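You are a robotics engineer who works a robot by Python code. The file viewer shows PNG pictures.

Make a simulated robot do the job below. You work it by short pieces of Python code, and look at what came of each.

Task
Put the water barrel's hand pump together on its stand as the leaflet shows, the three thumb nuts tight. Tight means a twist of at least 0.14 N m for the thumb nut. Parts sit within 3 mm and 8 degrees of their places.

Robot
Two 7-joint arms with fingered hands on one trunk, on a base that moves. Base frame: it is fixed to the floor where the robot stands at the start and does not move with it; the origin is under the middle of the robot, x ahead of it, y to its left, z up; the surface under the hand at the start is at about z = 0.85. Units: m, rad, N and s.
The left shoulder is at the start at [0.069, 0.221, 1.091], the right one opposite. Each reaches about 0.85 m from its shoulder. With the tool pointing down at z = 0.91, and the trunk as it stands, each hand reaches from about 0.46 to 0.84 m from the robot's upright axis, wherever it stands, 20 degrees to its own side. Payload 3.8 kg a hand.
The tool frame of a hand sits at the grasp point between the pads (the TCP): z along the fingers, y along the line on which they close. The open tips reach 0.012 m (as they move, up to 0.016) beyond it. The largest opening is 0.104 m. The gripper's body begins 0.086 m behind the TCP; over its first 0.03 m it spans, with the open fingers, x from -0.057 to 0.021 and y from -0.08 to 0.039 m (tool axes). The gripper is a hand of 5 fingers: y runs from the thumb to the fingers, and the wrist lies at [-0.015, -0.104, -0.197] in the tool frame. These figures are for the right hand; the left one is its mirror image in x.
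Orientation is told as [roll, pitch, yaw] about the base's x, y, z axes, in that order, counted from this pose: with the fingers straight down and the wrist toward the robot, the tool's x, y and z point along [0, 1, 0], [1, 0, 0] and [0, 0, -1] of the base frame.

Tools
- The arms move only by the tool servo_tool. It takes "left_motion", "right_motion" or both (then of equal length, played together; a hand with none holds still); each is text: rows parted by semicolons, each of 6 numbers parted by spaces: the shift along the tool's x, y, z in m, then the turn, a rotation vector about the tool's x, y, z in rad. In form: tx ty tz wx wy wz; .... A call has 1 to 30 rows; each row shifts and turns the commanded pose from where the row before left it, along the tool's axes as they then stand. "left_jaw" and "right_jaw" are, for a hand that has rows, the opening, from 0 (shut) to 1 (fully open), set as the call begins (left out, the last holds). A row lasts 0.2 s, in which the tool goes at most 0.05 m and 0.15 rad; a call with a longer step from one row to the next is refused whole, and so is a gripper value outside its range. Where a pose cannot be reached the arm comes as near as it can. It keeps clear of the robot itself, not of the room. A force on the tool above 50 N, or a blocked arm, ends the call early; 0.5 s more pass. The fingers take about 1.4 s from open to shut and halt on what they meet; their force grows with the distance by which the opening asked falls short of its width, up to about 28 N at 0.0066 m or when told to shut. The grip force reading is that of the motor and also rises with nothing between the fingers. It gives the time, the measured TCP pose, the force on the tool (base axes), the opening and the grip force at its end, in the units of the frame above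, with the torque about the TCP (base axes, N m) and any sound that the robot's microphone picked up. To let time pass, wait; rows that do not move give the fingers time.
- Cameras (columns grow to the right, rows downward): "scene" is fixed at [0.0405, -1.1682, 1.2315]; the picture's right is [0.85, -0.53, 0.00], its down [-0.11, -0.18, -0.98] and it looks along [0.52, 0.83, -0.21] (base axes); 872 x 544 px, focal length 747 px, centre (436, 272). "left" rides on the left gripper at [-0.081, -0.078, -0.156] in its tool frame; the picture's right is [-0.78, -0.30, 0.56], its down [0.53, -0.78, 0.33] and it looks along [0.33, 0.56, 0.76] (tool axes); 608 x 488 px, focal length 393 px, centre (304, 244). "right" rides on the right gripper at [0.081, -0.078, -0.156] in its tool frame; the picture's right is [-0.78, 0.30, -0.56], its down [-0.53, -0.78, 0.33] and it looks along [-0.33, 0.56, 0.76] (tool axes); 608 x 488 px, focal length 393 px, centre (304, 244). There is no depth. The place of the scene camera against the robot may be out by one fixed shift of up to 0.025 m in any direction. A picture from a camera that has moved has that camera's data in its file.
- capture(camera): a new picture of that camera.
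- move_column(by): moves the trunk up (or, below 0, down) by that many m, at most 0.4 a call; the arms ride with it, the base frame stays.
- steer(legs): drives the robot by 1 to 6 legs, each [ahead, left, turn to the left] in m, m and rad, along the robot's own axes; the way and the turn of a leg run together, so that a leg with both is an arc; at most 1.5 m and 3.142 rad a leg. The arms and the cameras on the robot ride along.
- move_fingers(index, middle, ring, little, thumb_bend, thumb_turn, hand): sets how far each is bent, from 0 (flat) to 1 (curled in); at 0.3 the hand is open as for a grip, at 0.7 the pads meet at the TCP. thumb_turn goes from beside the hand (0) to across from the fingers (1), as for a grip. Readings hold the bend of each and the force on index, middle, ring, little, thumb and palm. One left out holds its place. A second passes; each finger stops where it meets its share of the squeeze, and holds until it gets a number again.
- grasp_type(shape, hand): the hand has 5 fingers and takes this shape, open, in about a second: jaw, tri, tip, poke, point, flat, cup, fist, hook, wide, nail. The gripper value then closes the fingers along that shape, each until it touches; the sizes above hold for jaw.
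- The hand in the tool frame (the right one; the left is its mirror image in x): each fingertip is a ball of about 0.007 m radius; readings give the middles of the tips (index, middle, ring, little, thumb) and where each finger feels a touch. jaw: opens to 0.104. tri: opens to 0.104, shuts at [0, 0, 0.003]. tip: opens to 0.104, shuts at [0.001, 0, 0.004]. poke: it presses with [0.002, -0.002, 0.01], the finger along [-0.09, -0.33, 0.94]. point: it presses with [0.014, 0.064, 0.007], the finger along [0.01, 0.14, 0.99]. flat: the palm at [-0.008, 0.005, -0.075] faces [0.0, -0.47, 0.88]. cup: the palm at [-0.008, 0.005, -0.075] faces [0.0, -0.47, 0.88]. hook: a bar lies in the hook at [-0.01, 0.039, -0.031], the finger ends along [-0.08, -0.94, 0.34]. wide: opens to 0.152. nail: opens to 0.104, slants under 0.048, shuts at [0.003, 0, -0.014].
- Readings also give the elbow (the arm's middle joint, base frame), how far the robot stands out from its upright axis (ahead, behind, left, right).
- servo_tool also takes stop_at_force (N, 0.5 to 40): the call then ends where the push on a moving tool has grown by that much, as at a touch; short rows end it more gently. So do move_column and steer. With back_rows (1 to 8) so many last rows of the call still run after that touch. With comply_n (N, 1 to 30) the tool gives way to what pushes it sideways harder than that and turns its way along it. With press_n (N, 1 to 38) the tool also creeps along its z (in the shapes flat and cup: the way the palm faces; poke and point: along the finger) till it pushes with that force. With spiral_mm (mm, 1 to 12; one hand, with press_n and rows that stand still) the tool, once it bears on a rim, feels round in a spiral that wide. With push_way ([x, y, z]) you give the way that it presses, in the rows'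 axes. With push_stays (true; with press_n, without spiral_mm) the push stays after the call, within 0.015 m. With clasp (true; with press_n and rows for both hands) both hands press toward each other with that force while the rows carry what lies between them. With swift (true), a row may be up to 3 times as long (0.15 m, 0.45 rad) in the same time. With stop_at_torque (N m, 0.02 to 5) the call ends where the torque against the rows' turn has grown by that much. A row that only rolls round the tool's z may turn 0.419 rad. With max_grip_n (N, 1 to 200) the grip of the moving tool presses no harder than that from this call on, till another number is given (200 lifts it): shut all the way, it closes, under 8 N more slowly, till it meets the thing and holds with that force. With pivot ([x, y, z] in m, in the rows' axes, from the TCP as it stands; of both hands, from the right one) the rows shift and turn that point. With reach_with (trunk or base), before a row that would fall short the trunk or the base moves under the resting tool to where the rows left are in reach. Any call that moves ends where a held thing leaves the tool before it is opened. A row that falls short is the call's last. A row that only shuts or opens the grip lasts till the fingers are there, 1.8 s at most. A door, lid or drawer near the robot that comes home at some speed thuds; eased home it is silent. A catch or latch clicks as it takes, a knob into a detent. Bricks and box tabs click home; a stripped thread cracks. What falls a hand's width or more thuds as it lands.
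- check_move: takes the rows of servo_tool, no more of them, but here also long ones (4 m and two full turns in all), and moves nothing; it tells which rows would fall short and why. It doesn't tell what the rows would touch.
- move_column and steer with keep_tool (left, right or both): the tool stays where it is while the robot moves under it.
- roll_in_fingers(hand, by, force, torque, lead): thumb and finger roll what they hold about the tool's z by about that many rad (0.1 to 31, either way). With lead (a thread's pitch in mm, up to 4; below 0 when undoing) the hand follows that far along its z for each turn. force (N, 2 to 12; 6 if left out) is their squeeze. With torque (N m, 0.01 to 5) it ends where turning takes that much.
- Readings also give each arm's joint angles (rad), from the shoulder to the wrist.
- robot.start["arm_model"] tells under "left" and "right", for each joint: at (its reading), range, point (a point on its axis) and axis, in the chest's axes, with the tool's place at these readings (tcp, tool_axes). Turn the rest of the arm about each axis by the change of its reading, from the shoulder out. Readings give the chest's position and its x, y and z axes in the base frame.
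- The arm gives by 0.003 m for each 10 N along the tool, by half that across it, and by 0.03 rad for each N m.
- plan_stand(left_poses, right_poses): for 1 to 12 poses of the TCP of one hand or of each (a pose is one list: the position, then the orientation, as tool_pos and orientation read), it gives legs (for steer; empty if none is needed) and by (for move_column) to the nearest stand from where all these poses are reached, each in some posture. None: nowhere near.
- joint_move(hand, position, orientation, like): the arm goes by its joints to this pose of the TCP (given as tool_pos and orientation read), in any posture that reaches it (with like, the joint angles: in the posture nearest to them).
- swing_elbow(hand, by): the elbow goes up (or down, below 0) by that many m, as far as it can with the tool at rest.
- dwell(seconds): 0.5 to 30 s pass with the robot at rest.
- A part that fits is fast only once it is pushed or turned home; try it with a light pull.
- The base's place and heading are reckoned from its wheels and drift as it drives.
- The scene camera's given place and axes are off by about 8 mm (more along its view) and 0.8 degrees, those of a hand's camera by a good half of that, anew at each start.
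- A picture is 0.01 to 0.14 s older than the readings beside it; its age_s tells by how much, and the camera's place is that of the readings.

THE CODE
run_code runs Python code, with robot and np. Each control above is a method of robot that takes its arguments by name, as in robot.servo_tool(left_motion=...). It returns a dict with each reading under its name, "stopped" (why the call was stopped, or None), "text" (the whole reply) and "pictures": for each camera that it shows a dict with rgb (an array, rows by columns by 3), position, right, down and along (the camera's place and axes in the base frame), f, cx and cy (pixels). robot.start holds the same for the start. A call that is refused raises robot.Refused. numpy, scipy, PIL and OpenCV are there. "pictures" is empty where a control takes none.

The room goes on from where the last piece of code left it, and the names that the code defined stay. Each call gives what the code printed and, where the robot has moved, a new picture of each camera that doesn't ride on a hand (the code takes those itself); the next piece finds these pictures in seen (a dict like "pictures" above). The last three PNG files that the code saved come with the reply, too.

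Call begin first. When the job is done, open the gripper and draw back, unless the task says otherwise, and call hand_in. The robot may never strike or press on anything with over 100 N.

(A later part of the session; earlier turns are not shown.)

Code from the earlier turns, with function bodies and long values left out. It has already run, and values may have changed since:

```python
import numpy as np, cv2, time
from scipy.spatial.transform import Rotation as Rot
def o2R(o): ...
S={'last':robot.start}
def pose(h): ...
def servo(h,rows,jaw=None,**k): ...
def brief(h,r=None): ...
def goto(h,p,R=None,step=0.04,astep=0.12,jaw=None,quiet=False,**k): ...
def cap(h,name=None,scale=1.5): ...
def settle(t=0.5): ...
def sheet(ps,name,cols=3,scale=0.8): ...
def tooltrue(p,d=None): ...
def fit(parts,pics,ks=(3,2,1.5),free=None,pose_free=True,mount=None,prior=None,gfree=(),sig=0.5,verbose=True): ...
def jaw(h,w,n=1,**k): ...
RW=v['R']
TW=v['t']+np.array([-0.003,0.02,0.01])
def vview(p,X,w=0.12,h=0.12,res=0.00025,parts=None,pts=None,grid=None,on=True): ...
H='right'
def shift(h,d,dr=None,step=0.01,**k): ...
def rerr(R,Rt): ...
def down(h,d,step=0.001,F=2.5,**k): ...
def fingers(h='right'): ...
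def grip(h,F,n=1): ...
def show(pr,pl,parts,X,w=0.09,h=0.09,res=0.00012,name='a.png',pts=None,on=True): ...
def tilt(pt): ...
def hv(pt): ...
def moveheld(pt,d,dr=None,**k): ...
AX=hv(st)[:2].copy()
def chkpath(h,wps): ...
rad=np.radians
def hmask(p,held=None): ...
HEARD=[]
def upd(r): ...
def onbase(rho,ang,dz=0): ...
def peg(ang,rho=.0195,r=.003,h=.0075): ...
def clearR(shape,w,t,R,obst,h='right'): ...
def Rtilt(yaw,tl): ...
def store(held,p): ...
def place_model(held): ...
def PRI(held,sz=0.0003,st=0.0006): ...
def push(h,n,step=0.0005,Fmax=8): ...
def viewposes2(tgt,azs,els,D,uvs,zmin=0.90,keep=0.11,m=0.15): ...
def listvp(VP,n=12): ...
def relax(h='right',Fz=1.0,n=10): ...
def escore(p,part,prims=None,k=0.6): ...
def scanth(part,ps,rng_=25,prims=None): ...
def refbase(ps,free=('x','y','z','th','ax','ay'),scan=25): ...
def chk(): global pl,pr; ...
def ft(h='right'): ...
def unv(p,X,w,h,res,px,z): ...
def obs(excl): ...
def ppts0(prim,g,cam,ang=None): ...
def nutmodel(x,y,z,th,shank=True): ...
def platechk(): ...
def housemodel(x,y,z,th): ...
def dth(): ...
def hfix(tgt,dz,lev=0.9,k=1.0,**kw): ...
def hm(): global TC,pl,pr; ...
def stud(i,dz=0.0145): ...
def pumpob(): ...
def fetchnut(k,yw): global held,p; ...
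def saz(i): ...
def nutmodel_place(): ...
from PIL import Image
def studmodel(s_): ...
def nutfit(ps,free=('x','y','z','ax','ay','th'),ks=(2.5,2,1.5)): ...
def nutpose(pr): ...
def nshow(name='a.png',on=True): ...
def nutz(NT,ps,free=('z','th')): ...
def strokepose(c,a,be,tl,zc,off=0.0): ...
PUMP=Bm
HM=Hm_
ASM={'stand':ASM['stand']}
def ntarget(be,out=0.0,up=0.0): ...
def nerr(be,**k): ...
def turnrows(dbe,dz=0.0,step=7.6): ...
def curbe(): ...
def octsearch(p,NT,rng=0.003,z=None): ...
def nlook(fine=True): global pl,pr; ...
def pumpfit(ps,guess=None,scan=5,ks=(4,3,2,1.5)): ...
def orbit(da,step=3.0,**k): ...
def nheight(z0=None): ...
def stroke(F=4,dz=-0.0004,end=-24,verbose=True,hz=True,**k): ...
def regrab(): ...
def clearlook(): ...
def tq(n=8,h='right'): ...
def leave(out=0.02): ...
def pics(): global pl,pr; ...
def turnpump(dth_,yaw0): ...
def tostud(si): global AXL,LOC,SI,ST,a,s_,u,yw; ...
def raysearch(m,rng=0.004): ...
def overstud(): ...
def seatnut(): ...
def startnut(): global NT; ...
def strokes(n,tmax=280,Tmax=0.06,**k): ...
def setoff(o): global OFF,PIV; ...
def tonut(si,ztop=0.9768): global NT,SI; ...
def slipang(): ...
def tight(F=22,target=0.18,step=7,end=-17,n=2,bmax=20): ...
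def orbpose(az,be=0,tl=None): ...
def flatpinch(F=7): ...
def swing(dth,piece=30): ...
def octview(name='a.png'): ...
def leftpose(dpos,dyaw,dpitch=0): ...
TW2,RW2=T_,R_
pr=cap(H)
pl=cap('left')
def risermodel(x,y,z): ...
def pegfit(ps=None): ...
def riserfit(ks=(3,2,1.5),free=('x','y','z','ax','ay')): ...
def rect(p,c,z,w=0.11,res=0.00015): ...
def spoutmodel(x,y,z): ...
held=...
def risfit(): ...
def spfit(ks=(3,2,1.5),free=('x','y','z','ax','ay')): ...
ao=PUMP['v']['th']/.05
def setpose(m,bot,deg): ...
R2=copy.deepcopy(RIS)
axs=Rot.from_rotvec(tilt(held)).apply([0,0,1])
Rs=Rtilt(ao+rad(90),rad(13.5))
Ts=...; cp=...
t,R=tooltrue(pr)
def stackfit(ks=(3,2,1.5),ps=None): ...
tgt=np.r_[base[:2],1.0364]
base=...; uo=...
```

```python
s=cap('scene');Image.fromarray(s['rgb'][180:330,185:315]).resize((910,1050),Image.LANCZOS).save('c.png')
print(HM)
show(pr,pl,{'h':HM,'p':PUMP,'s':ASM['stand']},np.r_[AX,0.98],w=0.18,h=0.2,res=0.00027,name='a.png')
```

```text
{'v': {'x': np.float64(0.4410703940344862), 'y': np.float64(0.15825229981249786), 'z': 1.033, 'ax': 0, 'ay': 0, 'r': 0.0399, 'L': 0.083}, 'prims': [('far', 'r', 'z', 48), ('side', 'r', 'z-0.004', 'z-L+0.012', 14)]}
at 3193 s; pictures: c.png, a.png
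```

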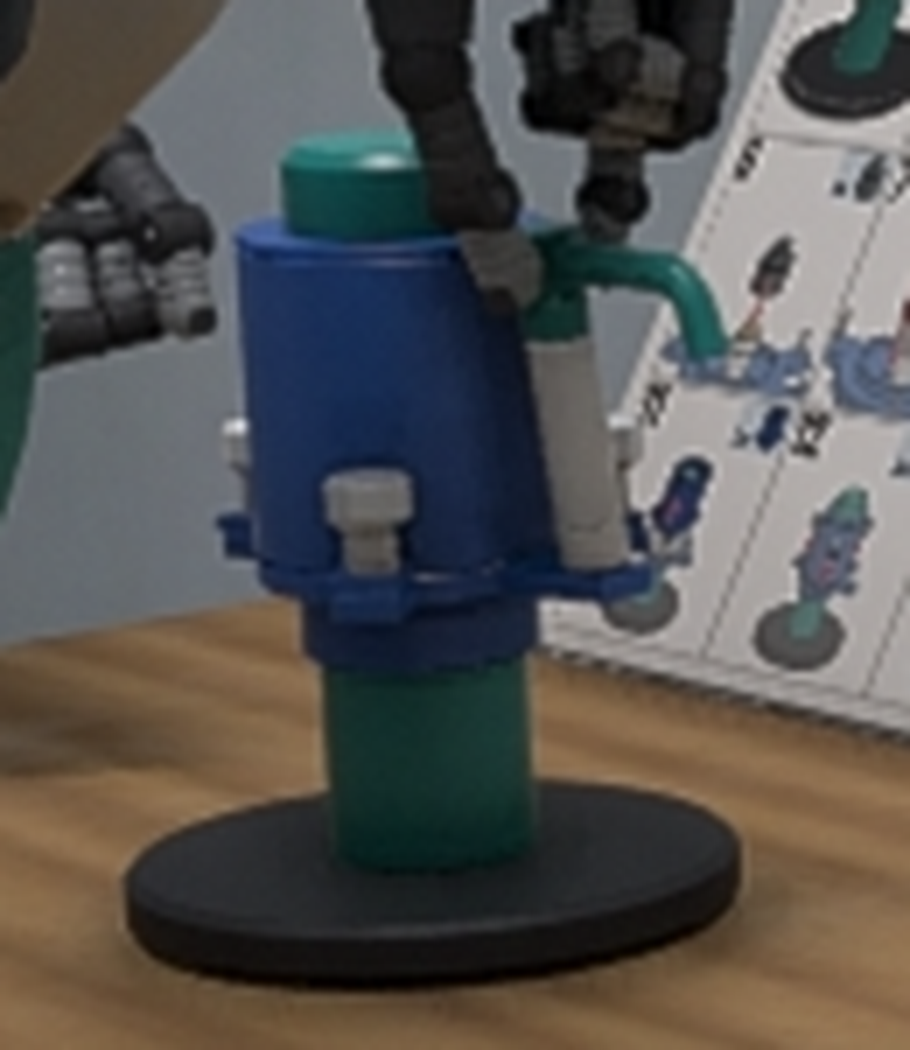

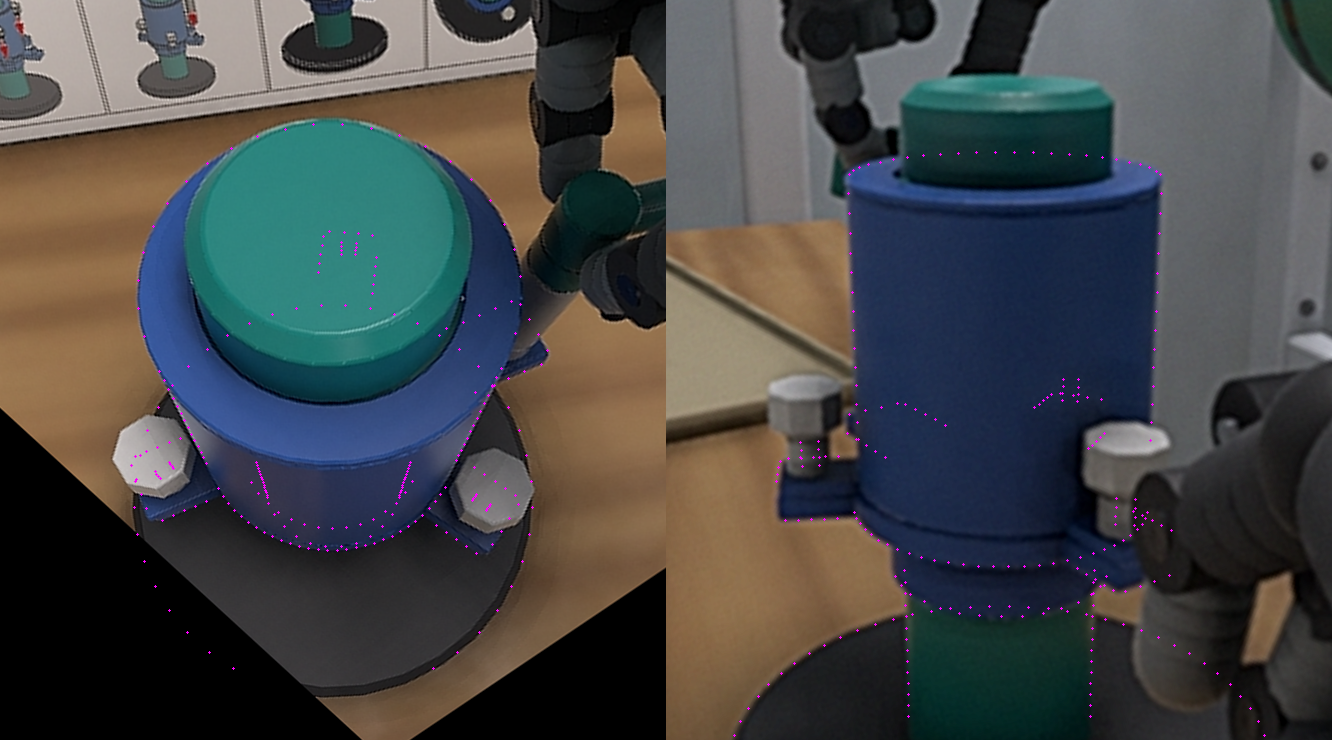

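```python
r=orbit(7.3,step=0.8);settle()
servo(H,[np.zeros(6)]*6,jaw=0,max_grip_n=10);settle(1.0);brief(H);fingers()
pumpfit(pics(),scan=5);place_model(held);base,uo,to=stackfit(ps=[pr])
print(S['last']['text'][:1500])
sheet([vview(pr,np.r_[base[:2],1.0],0.09,0.12,0.00014,{'h':held,'s':R2})],'a.png',1,1)
s=cap('scene');Image.fromarray(s['rgb'][195:285,215:305]).resize((900,900),Image.LANCZOS).save('c.png')
```

```text
right t 3198.3 p [0.4711, 0.1053, 1.031] o [-0.006, -0.047, 0.505] F [0.6, 0.1, 0.3] T [-0.04, 0.03, -0.02] w 0.0113 g 4.5 stop None
   tips [[0.5, 12.5, 3.9], [-8.7, -2.6, -56.6], [0.3, -14.0, 2.9]] ff [4.8, 0.0, 0.0, 0.0, 4.9, 0.0] [('right_touch', [[0.0008, 0.0091, 0.004], None, None, None, [0.0008, -0.0075, 0.003]])]
   base off [0.12 0.23] housing off [-1.22  0.46] th -59.31
   riser lean out -1.1 side -0.4 top [-1.7  0.3 68.4]
   spout lean out 2.5 side 0.1 top [-0.5 -0.3 85.6]
time_s: 3198.3
left_tool_pos: [0.4117, 0.2988, 1.0095]
left_orientation: [2.672, 1.556, -1.886]
left_force: [-0.5, 0.1, 0.5]
left_mean force: [0.14, 0.01, 0.11]
left_torque: [-0.04, 0.0, 0.0]
left_width: 0.0959
left_finger_force: 0.0
left_shape: fist
left_bend: [1.0, 1.0, 1.0, 1.0, 0.86, 0.85]
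left_finger forces: [0.0, 0.1, 0.1, 0.0, 0.0, 0.0]
left_fingertips: [[-0.0053, -0.0062, -0.0582], [0.0086, -0.0069, -0.0581], [0.0256, -0.0098, -0.0633], [0.0375, -0.0103, -0.0667], [-0.02, 0.0181, -0.019]]
left_joint angles: [1.908, 1.33, -1.67, 1.524, 2.538, -1.548, 1.63]
left_elbow: [0.042, 0.4301, 1.1023]
right_tool_pos: [0.4711, 0.1053, 1.031]
right_orientation: [-0.006, -0.047, 0.505]
right_force: [0.6, 0.1, 0.3]
right_mean force: [0.12, 0.04, 0.12]
right_torque: [-0.04, 0.03, -0.02]
right_width: 0.0113
right_finger_force: 4.5
right_shape: tip
right_bend: [0.64, 0.99, 1.0, 1.0, 0.66, 1.0]
right_finger forces: [4.8, 0.0, 0.0, 0.0, 4.9, 0.0]
right_fingertips: [[0.0005, 0.0125, 0.0039], [-0.0087, -0.0026, -0.0566], [-0.0251, -0.0059, -0.0633], [-0.0368, -0.0072, -0.069], [0.0003, -0.014, 0.0029]]
right_touch: [[0.0008, 0.0091, 0.004], -, -, -, [0.0008, -0.0075, 0.003]]
right_joint angles: [2.552, 0.314, -1.915, 1.885, 1.559, -1.114, 1.393]
right_elbow: [0.3794, -0.2858, 1.2839]
trunk travel left (down, up): [-0.177, 0.28]
robot x, y, heading: [0.029, -0.0933, 0.291]
stands out: [0.539, 0.344, 0.554, 0.345]
chest position: [0.058, -0.0862, 1.0989]
chest axes: [[0.9364, 0.2843, -0.2056
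at 3198 s; pictures: scene, a.png, c.png
```

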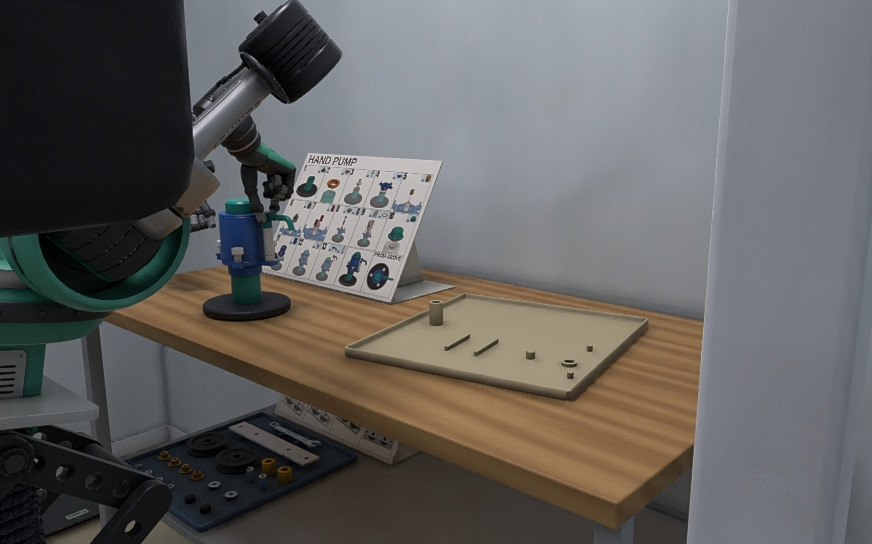

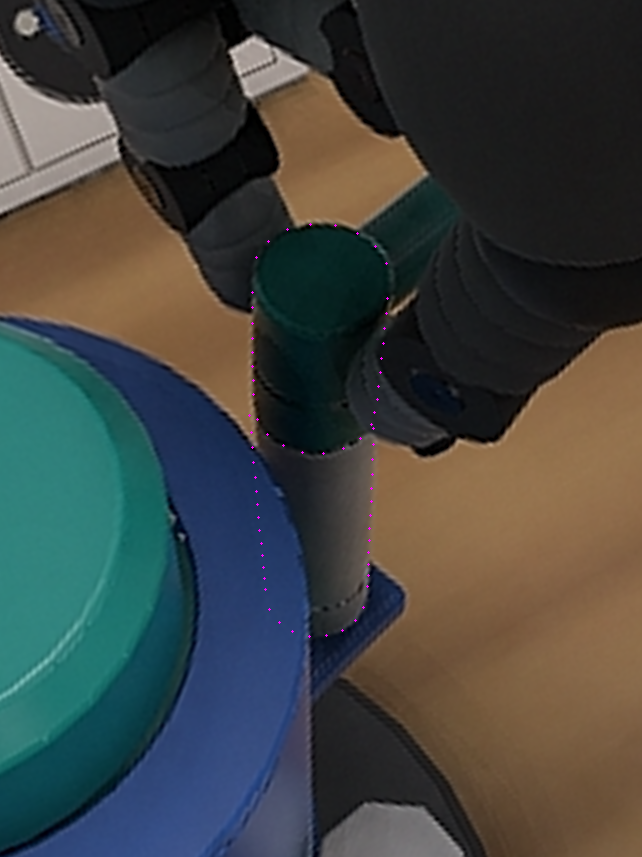

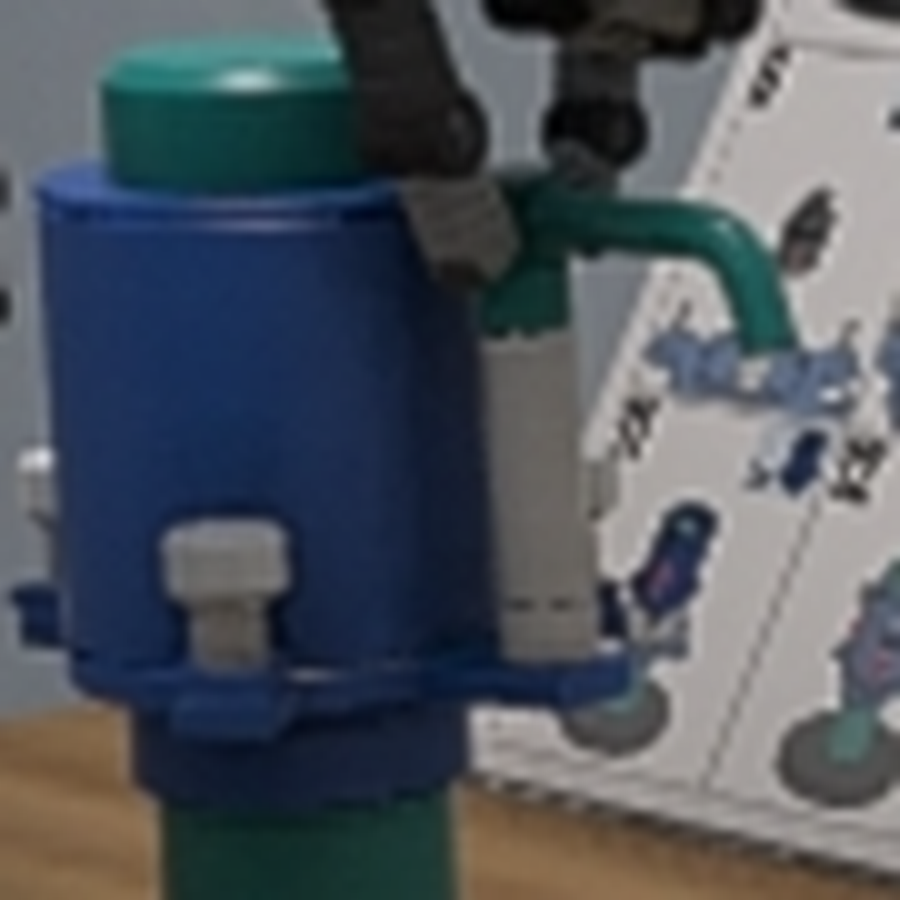

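```python
n3=np.r_[stud(2)[:2],0.9770];u3=np.r_[n3[:2]-AX,0];u3/=np.linalg.norm(u3);print(n3)
RL=o2R([0,-0.2,rad(-60)])
goto('left',[0.39,0.37,1.08],RW2,step=0.02,astep=0.08,quiet=True)
upd(robot.grasp_type(shape='point',hand='left'))
tipL=np.array(S['last']['left_fingertips'])[0];print(S['last']['left_fingertips'])
ball=n3+u3*0.002+[0,0,0.007]
goto('left',ball+u3*0.05+[0,0,0.10]-RL@tipL,RL,step=0.02,astep=0.08,quiet=True)
goto('left',ball+u3*0.01+[0,0,0.03]-RL@tipL,RL,step=0.01,astep=0.08,quiet=True,stop_at_force=3);settle();brief('left');brief(H)
pr0=pr;pr=cap(H);pr['mask']=hmask(pr);pr['d']=pr0['d'];pl=cap('left')
t,R=pose('left');b=t+R@tipL;print(b-ball)
N3=nutmodel(*n3,0,shank=False);N3['v'].update(a=0.0097,Hh=0.0105)
BL={'v':dict(x=b[0],y=b[1],z=b[2],r=0.007),'prims':[('all','r','z',16)]}
sheet([vview(pr,n3+[0,0,0.015],0.09,0.09,0.00014,{'n':N3,'b':BL}),vview(pl,n3+[0,0,0.015],0.09,0.09,0.00014,{'n':N3,'b':BL})],'a.png',2,1)
```

```text
[0.416  0.2026 0.977 ]
[[-0.0148, 0.0647, 0.0002], [0.0106, -0.0067, -0.0545], [0.0247, -0.0103, -0.0564], [0.0368, -0.0101, -0.0599], [-0.0176, 0.033, -0.0268]]
   *** 3208.0 heard: snap, snap
left t 3214.0 p [0.3909, 0.2745, 1.0024] o [0.002, -0.202, -1.048] F [-0.3, -0.8, 0.5] T [-0.01, 0.02, 0.01] w 0.0961 g 0.1 stop None
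right t 3214.0 p [0.4708, 0.1062, 1.0322] o [-0.006, -0.047, 0.505] F [0.2, -0.2, -0.9] T [-0.02, 0.01, -0.01] w 0.0124 g 4.1 stop None
[-0.0052  0.0079  0.0312]
at 3214 s; pictures: scene, a.png
```

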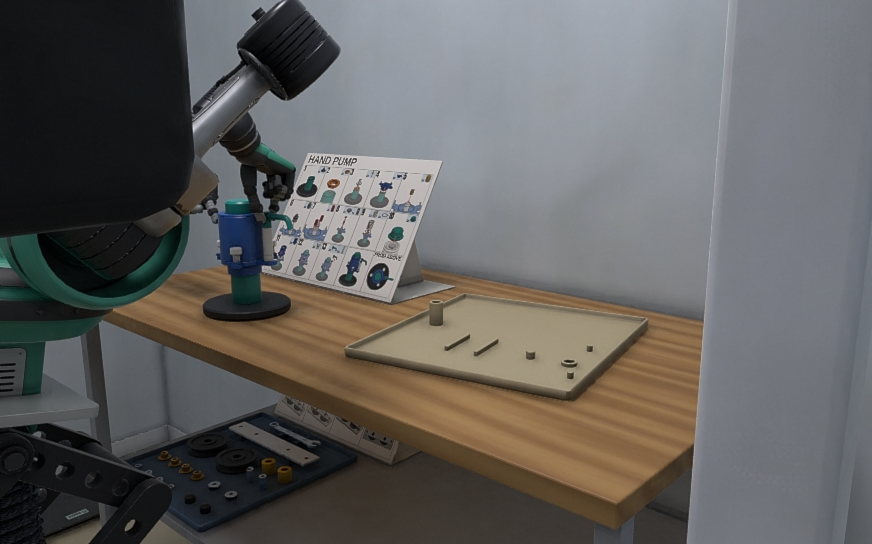

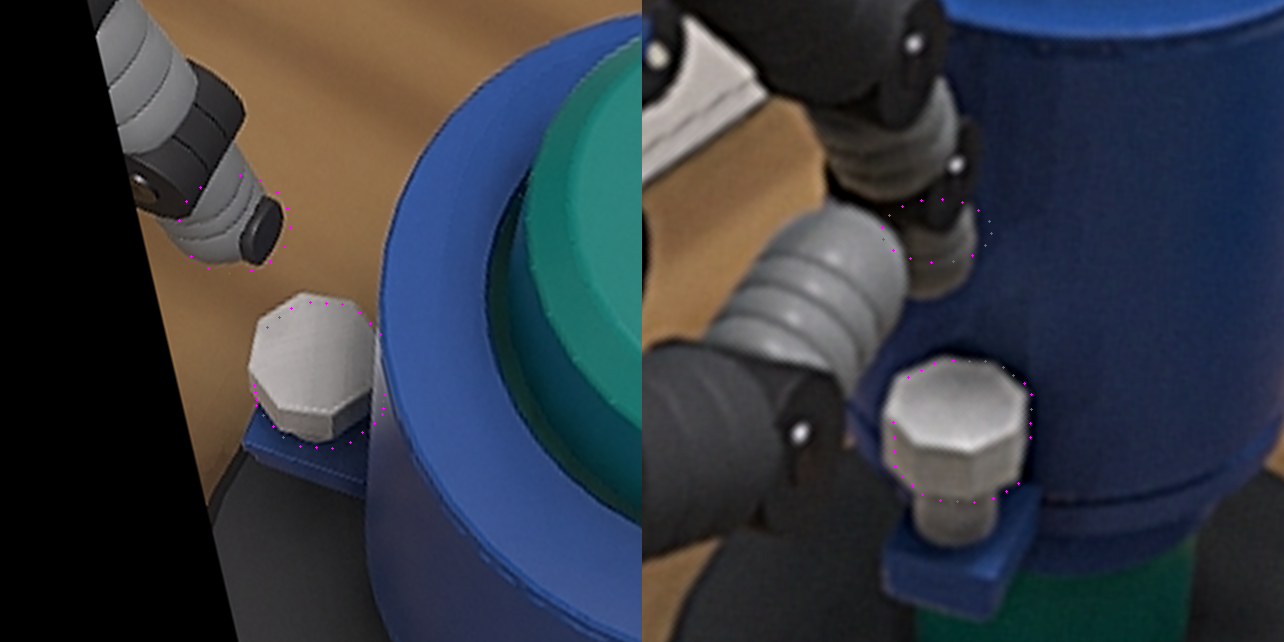

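```python
print(HEARD[-3:]);brief(H);fingers()
pr=cap(H);pr['mask']=hmask(pr);pumpfit([pr],scan=5);place_model(held);base,uo,to=stackfit(ps=[pr])
sheet([vview(pr,np.r_[base[:2],1.0],0.09,0.12,0.00014,{'h':held,'s':R2}),vview(pr,np.r_[AX,0.98],0.18,0.24,0.00028,{'h':HM,'p':PUMP})],'a.png',2,1)
s=cap('scene');Image.fromarray(s['rgb'][195:285,215:305]).resize((900,900),Image.LANCZOS).save('c.png')
Image.fromarray(pl['rgb']).save('b.png')
```

```text
[(498.4, 'heard: snap'), (644.5, 'heard: snap'), (3208.0, 'heard: snap, snap')]
right t 3214.0 p [0.4708, 0.1062, 1.0322] o [-0.006, -0.047, 0.505] F [0.2, -0.2, -0.9] T [-0.02, 0.01, -0.01] w 0.0124 g 4.1 stop None
   tips [[0.8, 13.0, 4.2], [-8.7, -2.6, -56.6], [0.1, -15.2, 2.5]] ff [4.9, 0.0, 0.0, 0.1, 4.7, 0.0] [('right_touch', [[0.0009, 0.0075, 0.0038], None, None, None, [0.0007, -0.0094, 0.0031]])]
   base off [-0.5   0.88] housing off [-2.24  1.3 ] th -55.75
   riser lean out -3.0 side -6.6 top [-0.4 -7.  67.9]
   spout lean out 1.5 side 1.5 top [-2.5 -6.9 90.9]
at 3214 s; pictures: a.png, c.png, b.png
```

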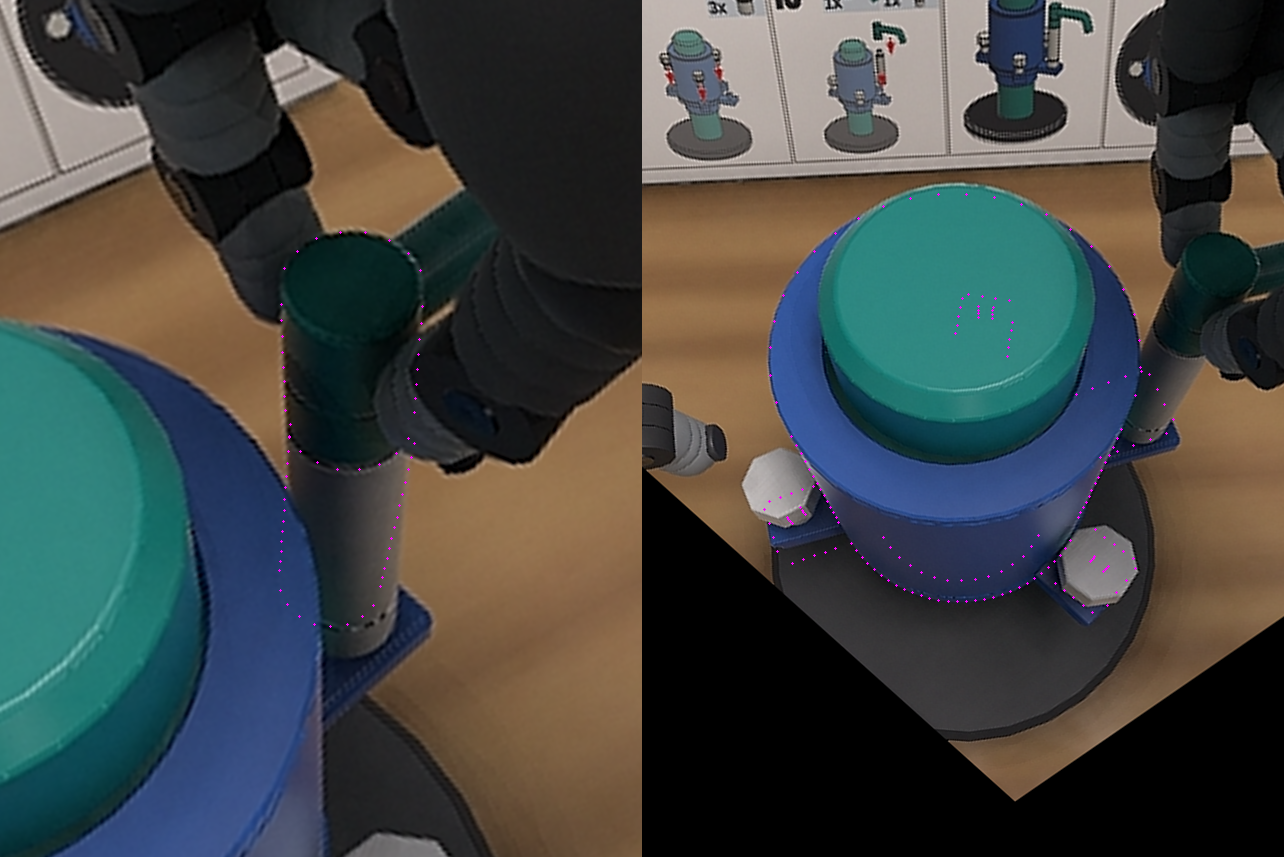

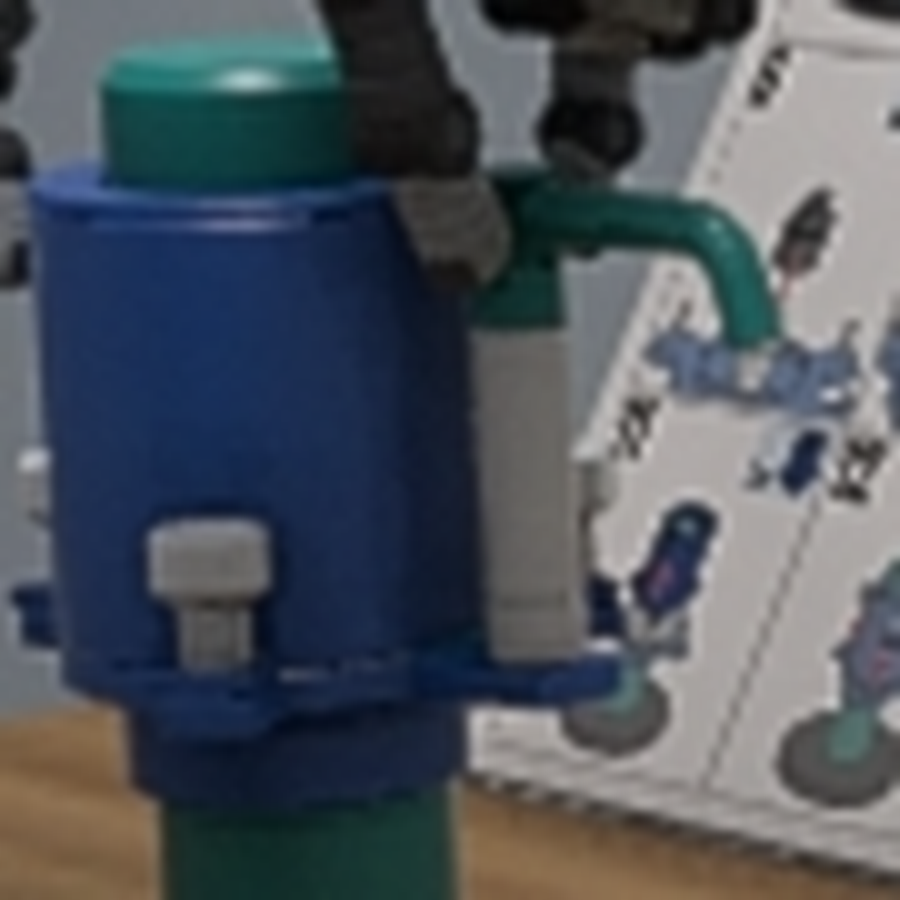

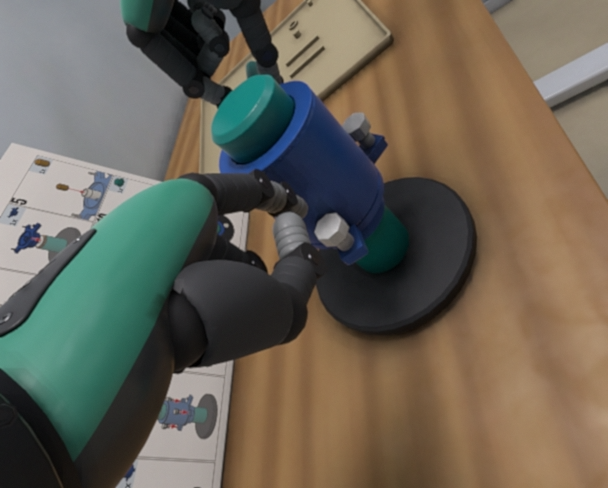

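```python
jaw(H,0.034);settle(1.0);fingers()
down(H,-0.012,0.003,None);down(H,-0.035,0.006,None);settle()
ao=rad(-62);uo=np.array([np.cos(ao),np.sin(ao),0])
t,R=pose(H);goto(H,[*(t[:2]+0.06*uo[:2]),1.09],[0,0,ao+rad(90)],step=0.015,quiet=True);settle()
pr=cap(H);pr['mask']=hmask(pr);pumpfit([pr],guess=-62,scan=5)
b_=onbase(.06,-0.3,0);held['v'].update(x=b_[0],y=b_[1],z=1.036,ax=0,ay=0);base,uo,to=stackfit(ps=[pr])
sheet([vview(pr,np.r_[base[:2],1.0],0.12,0.12,0.00016,{'h':held,'s':R2}),vview(pr,np.r_[AX,0.98],0.18,0.21,0.00028,{'h':HM,'p':PUMP})],'a.png',2,1)
s=cap('scene');Image.fromarray(s['rgb'][195:285,215:305]).resize((900,900),Image.LANCZOS).save('c.png')
Image.fromarray(np.hstack([rect(pr,base[:2]+0.015*uo[:2],1.0295,w=0.1,res=0.00015),rect(pr,base[:2],0.9495,w=0.1,res=0.00015)])).save('b.png')
```

```text
tips [[-0.3, 24.4, 3.3], [-9.3, -3.8, -47.1], [-0.4, -25.4, 3.2]] ff [0.0, 0.0, 0.1, 0.0, 0.0, 0.0] []
   base off [-0.61  0.89] housing off [-1.85  0.74] th -61.43
   riser lean out -0.0 side 0.4 top [ 0.1  1.1 68.4]
   spout lean out -0.3 side 0.9 top [-0.   0.7 87.2]
Traceback (most recent call last):
  File "code274", line 7, in <module>
    sheet([vview(pr,np.r_[base[:2],1.0],0.12,0.12,0.00016,{'h':held,'s':R2}),vview(pr,np.r_[AX,0.98],0.18,0.21,0.00028,{'h':HM,'p':PUMP})],'a.png',2,1)
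    ~~~~~^^^^^^^^^^^^^^^^^^^^^^^^^^^^^^^^^^^^^^^^^^^^^^^^^^^^^^^^^^^^^^^^^^^^^^^^^^^^^^^^^^^^^^^^^^^^^^^^^^^^^^^^^^^^^^^^^^^^^^^^^^^^^^^^^^^^^^^^^^^^^^
  File "code15", line 11, in sheet
    Image.fromarray(np.vstack([np.hstack(ims[i:i+cols]) for i in range(0,len(ims),cols)])).save(name)
                               ~~~~~~~~~^^^^^^^^^^^^^^^
ValueError: all the input array dimensions except for the concatenation axis must match exactly, but along dimension 0, the array at index 0 has size 749 and the array at index 1 has size 750
at 3222 s; pictures: scene
```

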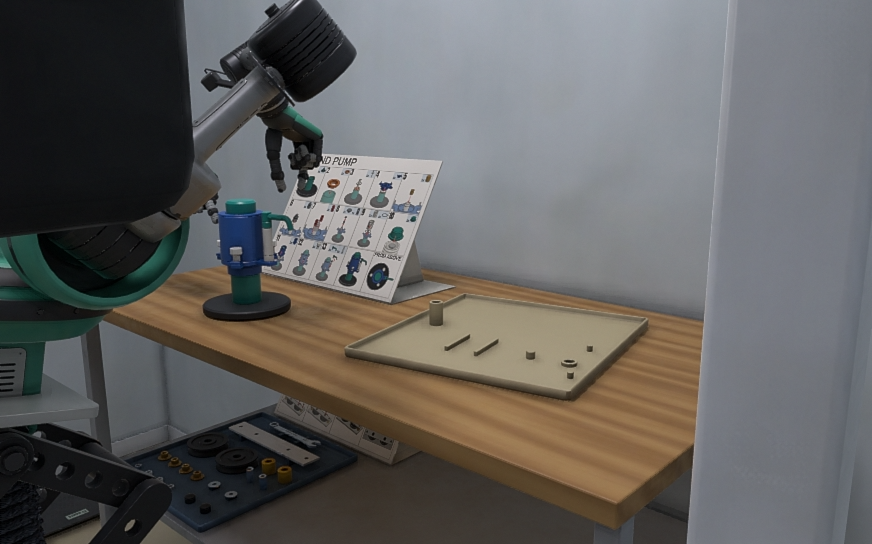

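```python
sheet([vview(pr,np.r_[base[:2],1.0],0.12,0.12,0.00016,{'h':held,'s':R2})],'a.png',1,1)
s=cap('scene');Image.fromarray(s['rgb'][195:285,215:305]).resize((900,900),Image.LANCZOS).save('c.png')
Image.fromarray(np.hstack([rect(pr,base[:2]+0.015*uo[:2],1.0295,w=0.1,res=0.00015),rect(pr,base[:2],0.9495,w=0.1,res=0.00015)])).save('b.png')
```

```text
at 3222 s; pictures: a.png, c.png, b.png
```

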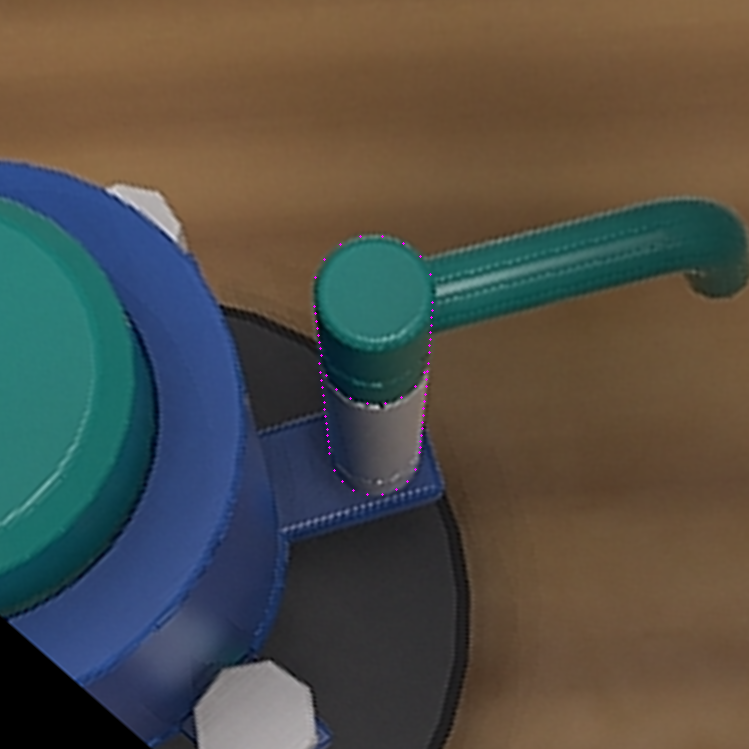

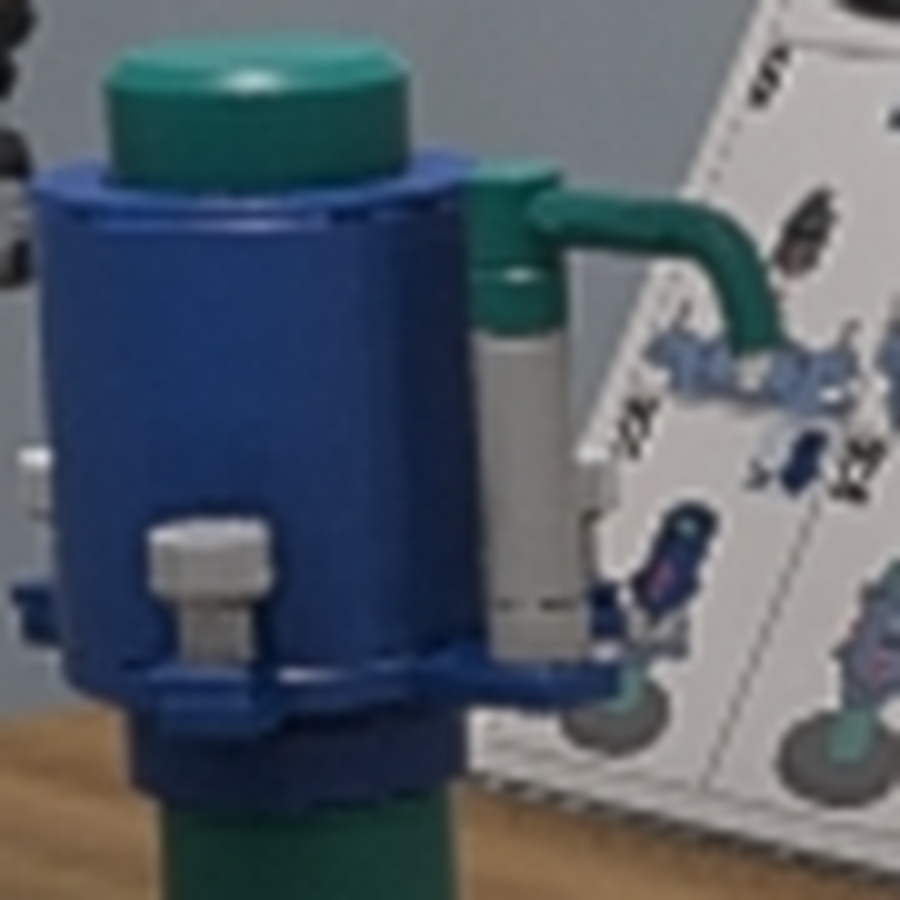

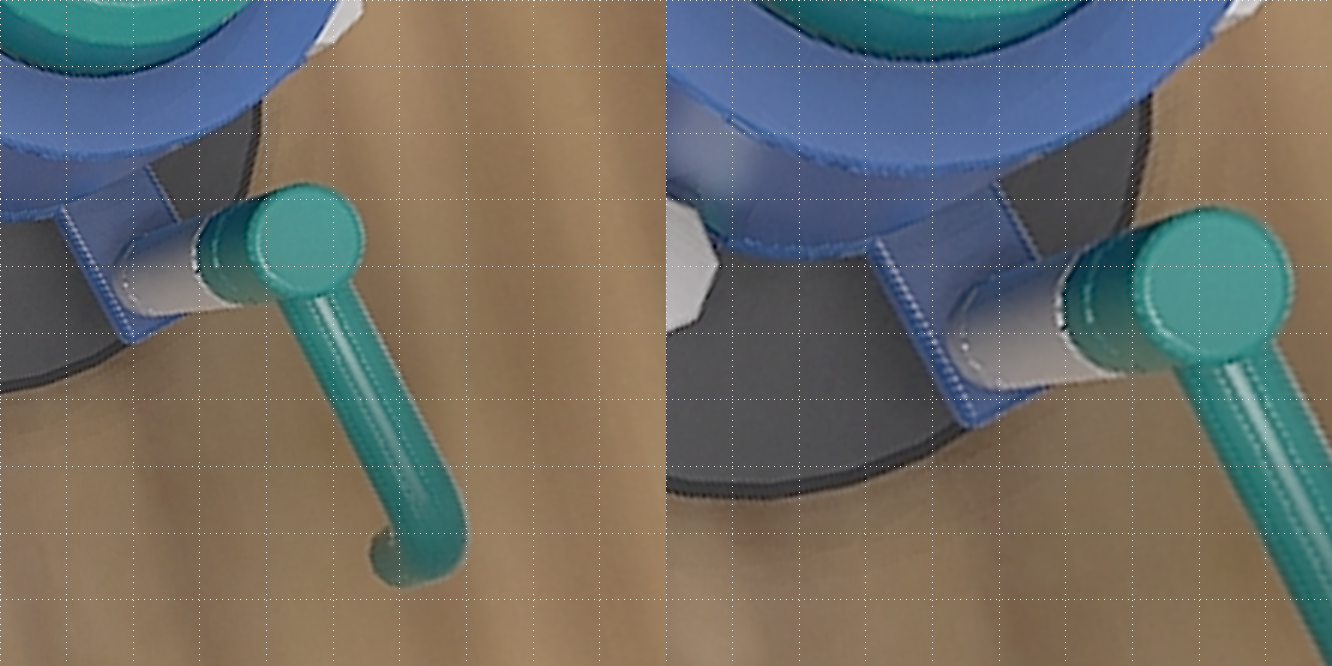

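```python
import linecache,re
ks=sorted([k for k in linecache.cache if re.fullmatch(r'code\d+',k)],key=lambda k:int(k[4:]));print(len(ks),ks[:3],ks[-1])
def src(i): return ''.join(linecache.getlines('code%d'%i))
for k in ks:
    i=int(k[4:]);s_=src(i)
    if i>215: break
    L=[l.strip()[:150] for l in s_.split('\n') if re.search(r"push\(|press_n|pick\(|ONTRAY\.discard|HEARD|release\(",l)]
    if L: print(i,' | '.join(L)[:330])
```

```text
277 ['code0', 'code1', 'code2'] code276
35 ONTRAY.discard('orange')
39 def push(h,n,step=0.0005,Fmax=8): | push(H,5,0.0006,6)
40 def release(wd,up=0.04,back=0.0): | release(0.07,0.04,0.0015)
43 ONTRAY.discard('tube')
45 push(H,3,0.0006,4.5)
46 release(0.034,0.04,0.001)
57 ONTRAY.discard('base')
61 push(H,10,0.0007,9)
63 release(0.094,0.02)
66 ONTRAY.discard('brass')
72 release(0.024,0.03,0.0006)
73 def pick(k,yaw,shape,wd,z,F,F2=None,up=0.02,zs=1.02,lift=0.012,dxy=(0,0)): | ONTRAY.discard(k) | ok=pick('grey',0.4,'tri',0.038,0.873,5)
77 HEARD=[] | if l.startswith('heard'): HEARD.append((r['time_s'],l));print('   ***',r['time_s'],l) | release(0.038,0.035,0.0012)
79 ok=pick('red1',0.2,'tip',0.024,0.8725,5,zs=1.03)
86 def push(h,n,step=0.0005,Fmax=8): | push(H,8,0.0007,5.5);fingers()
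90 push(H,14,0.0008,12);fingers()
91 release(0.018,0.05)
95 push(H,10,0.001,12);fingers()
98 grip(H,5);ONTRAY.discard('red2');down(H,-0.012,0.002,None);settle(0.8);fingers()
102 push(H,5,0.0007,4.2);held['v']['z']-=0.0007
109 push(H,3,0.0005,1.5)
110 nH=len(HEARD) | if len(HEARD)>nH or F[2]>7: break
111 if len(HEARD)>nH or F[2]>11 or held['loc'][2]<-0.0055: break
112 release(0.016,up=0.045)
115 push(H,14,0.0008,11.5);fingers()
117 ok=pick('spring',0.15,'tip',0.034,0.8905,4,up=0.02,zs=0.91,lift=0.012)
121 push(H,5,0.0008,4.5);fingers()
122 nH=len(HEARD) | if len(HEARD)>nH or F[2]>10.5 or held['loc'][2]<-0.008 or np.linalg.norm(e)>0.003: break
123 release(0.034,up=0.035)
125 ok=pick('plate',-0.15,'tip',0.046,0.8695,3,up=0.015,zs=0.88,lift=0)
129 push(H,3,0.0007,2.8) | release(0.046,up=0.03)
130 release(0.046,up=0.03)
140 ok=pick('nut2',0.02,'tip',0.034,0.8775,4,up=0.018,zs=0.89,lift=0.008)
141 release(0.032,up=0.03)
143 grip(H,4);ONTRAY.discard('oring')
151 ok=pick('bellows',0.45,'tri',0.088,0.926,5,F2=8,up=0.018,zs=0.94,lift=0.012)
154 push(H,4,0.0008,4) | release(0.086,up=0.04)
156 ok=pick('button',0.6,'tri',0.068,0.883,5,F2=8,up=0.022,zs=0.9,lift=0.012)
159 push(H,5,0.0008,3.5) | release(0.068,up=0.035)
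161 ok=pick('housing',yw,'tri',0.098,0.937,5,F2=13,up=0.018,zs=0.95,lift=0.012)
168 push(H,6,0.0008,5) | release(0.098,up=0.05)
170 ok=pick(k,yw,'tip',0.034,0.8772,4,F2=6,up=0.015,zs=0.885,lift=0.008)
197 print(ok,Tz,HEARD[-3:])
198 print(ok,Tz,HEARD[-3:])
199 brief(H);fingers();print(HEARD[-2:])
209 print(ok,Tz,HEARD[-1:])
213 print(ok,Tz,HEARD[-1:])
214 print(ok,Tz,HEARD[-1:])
at 3222 s; pictures: none, as the robot has not moved
```

```python
t,R=pose('left');goto('left',t+u3*0.05+[0,0,0.06],R,step=0.012,quiet=True)
goto('left',[0.37,0.37,1.08],R,step=0.015,quiet=True)
upd(robot.grasp_type(shape='fist',hand='left'))
print(chkpath('left',[([0.35,0.36,1.07],RW),(TW,RW)]))
goto('left',[0.35,0.36,1.07],RW,step=0.02,astep=0.08,quiet=True)
goto('left',TW,RW,step=0.012,astep=0.08,quiet=True,stop_at_force=4);settle();brief('left')
goto(H,[*(hv(HM)[:2]+[0.03,-0.03]),1.10],[0,0,0.6],step=0.015,quiet=True);settle()
pumpfit(pics(),scan=5)
show(pr,pl,{'h':HM,'p':PUMP},np.r_[AX,0.98],w=0.19,h=0.2,res=0.00028,name='a.png');print(HEARD[-2:])
```

```text
every row is in reach
left t 3239.8 p [0.3453, 0.2839, 0.995] o [-0.357, 1.492, 1.415] F [-0.6, 0.3, -0.6] T [-0.04, 0.01, -0.03] w 0.0 g 0.1 stop None
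   base off [-1.08  1.62] housing off [-2.14  1.94] th -66.08
[(644.5, 'heard: snap'), (3208.0, 'heard: snap, snap')]
at 3242 s; pictures: scene, a.png
```

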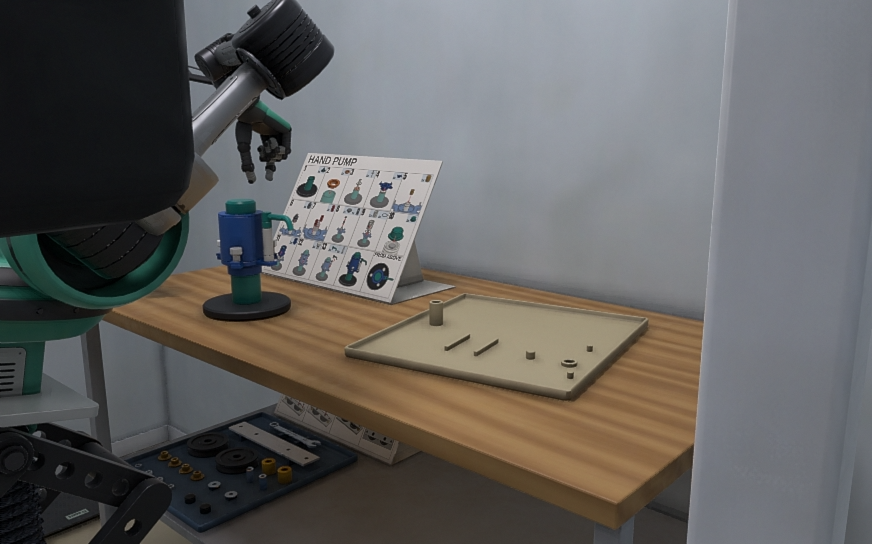

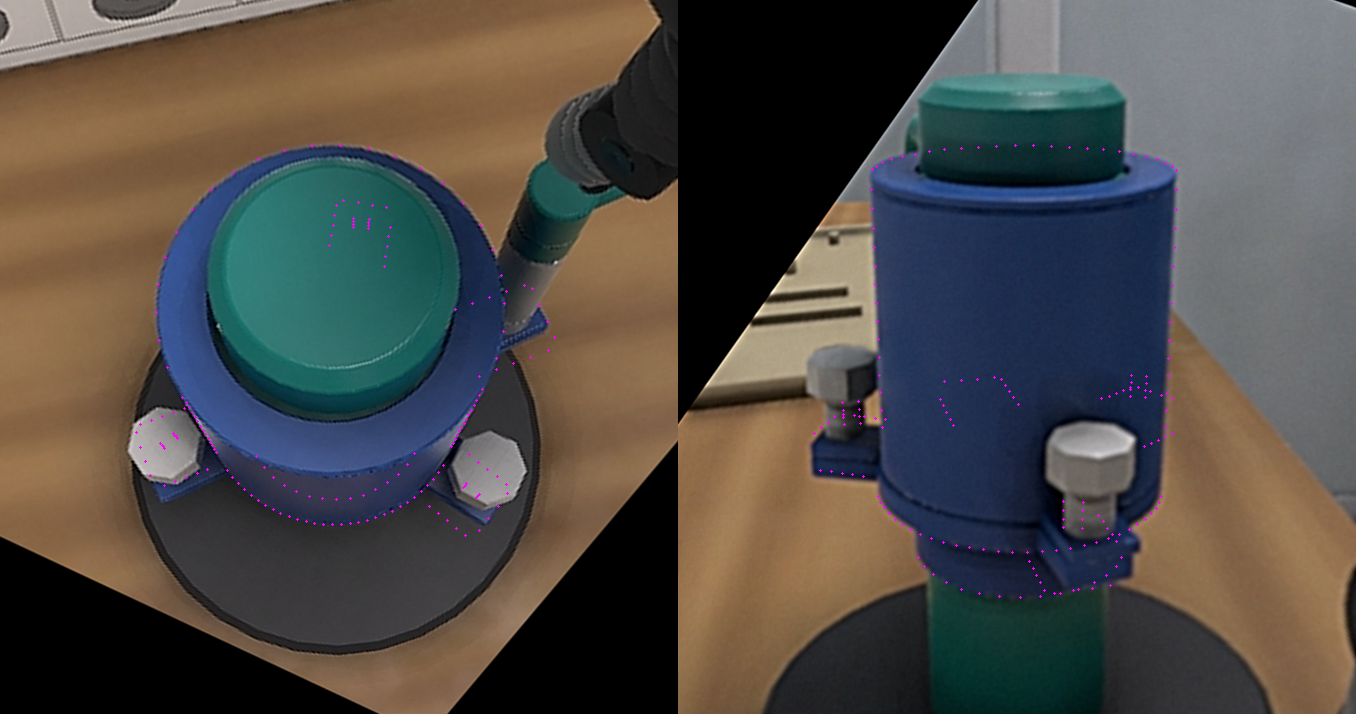

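```python
pumpfit([pr,pl],guess=-61.4,scan=0,ks=(2,1.5))
BT={'v':dict(x=HM['v']['x'],y=HM['v']['y'],z=1.055,r=0.0268),'prims':[('side','r','z-0.006','z-0.018',6),('far','r','z-0.0035',24)]}
fit({'b':BT},[pr,pl],ks=(3,2,1.5),pose_free=False,free=('x','y','z'),verbose=2);bt0=hv(BT).copy();pl0=pl
jaw(H,0.0);servo(H,[np.zeros(6)]*2,jaw=0,max_grip_n=6);settle();fingers()
t,R=tooltrue(pr);t0_=pose(H)[0]
goto(H,[*(bt0[:2]+(t0_-t)[:2]),1.078],[0,0,0.6],step=0.008,quiet=True,stop_at_force=3);settle()
r=down(H,0.016,0.0008,2);settle();brief(H)
push(H,9,0.0008,10);fingers()
pumpfit(pics(),scan=0,ks=(2,1.5));print(HEARD[-2:])
show(pr,pl,{'b':BT},np.r_[AX,1.04],w=0.12,h=0.1,res=0.00018,name='a.png')
```

```text
base off [-1.09  1.66] housing off [-2.14  1.94] th -61.09
b        x=441.2(0.1) y=158.9(0.1) z=1054.2(0.1) r=26.8 | n 43 med 0.21
   tips [[2.7, 1.7, 2.5], [-8.8, -3.1, -56.7], [0.6, -9.1, 2.7]] ff [0.0, 0.0, 0.0, 0.1, 0.0, 0.0] []
right t 3253.8 p [0.4407, 0.1569, 1.0693] o [0.003, 0.004, 0.602] F [-0.5, 0.6, 1.6] T [-0.01, 0.0, 0.0] w 0.0001 g 6.3 stop None
  p [0.4407, 0.1569, 1.0693] F [-0.12, 0.12, 1.12] 
  p [0.4408, 0.157, 1.0692] F [0.17, 0.32, 2.93] 
  p [0.4407, 0.1572, 1.0691] F [-0.34, -0.04, 4.5] 
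  p [0.4407, 0.1572, 1.0691] F [0.26, -0.01, 4.7] 
  p [0.4405, 0.1572, 1.069] F [-0.49, -0.17, 5.99] 
  p [0.4404, 0.1572, 1.0689] F [-0.33, -0.35, 8.2] 
  p [0.4405, 0.1571, 1.0689] F [-0.69, -0.47, 9.55] 
  p [0.4403, 0.1572, 1.0688] F [-0.48, 0.07, 11.23] 
   tips [[1.8, 4.5, 4.0], [-8.5, -2.1, -58.0], [-1.2, -5.9, 2.8]] ff [0.0, 0.1, 0.0, 0.0, 16.7, 0.1] [('right_touch', [None, None, None, None, [0.0013, -0.0057, 0.0092]])]
   base off [-0.35  0.53] housing off [-1.59  0.71] th -61.19
[(644.5, 'heard: snap'), (3208.0, 'heard: snap, snap')]
at 3264 s; pictures: scene, a.png
```

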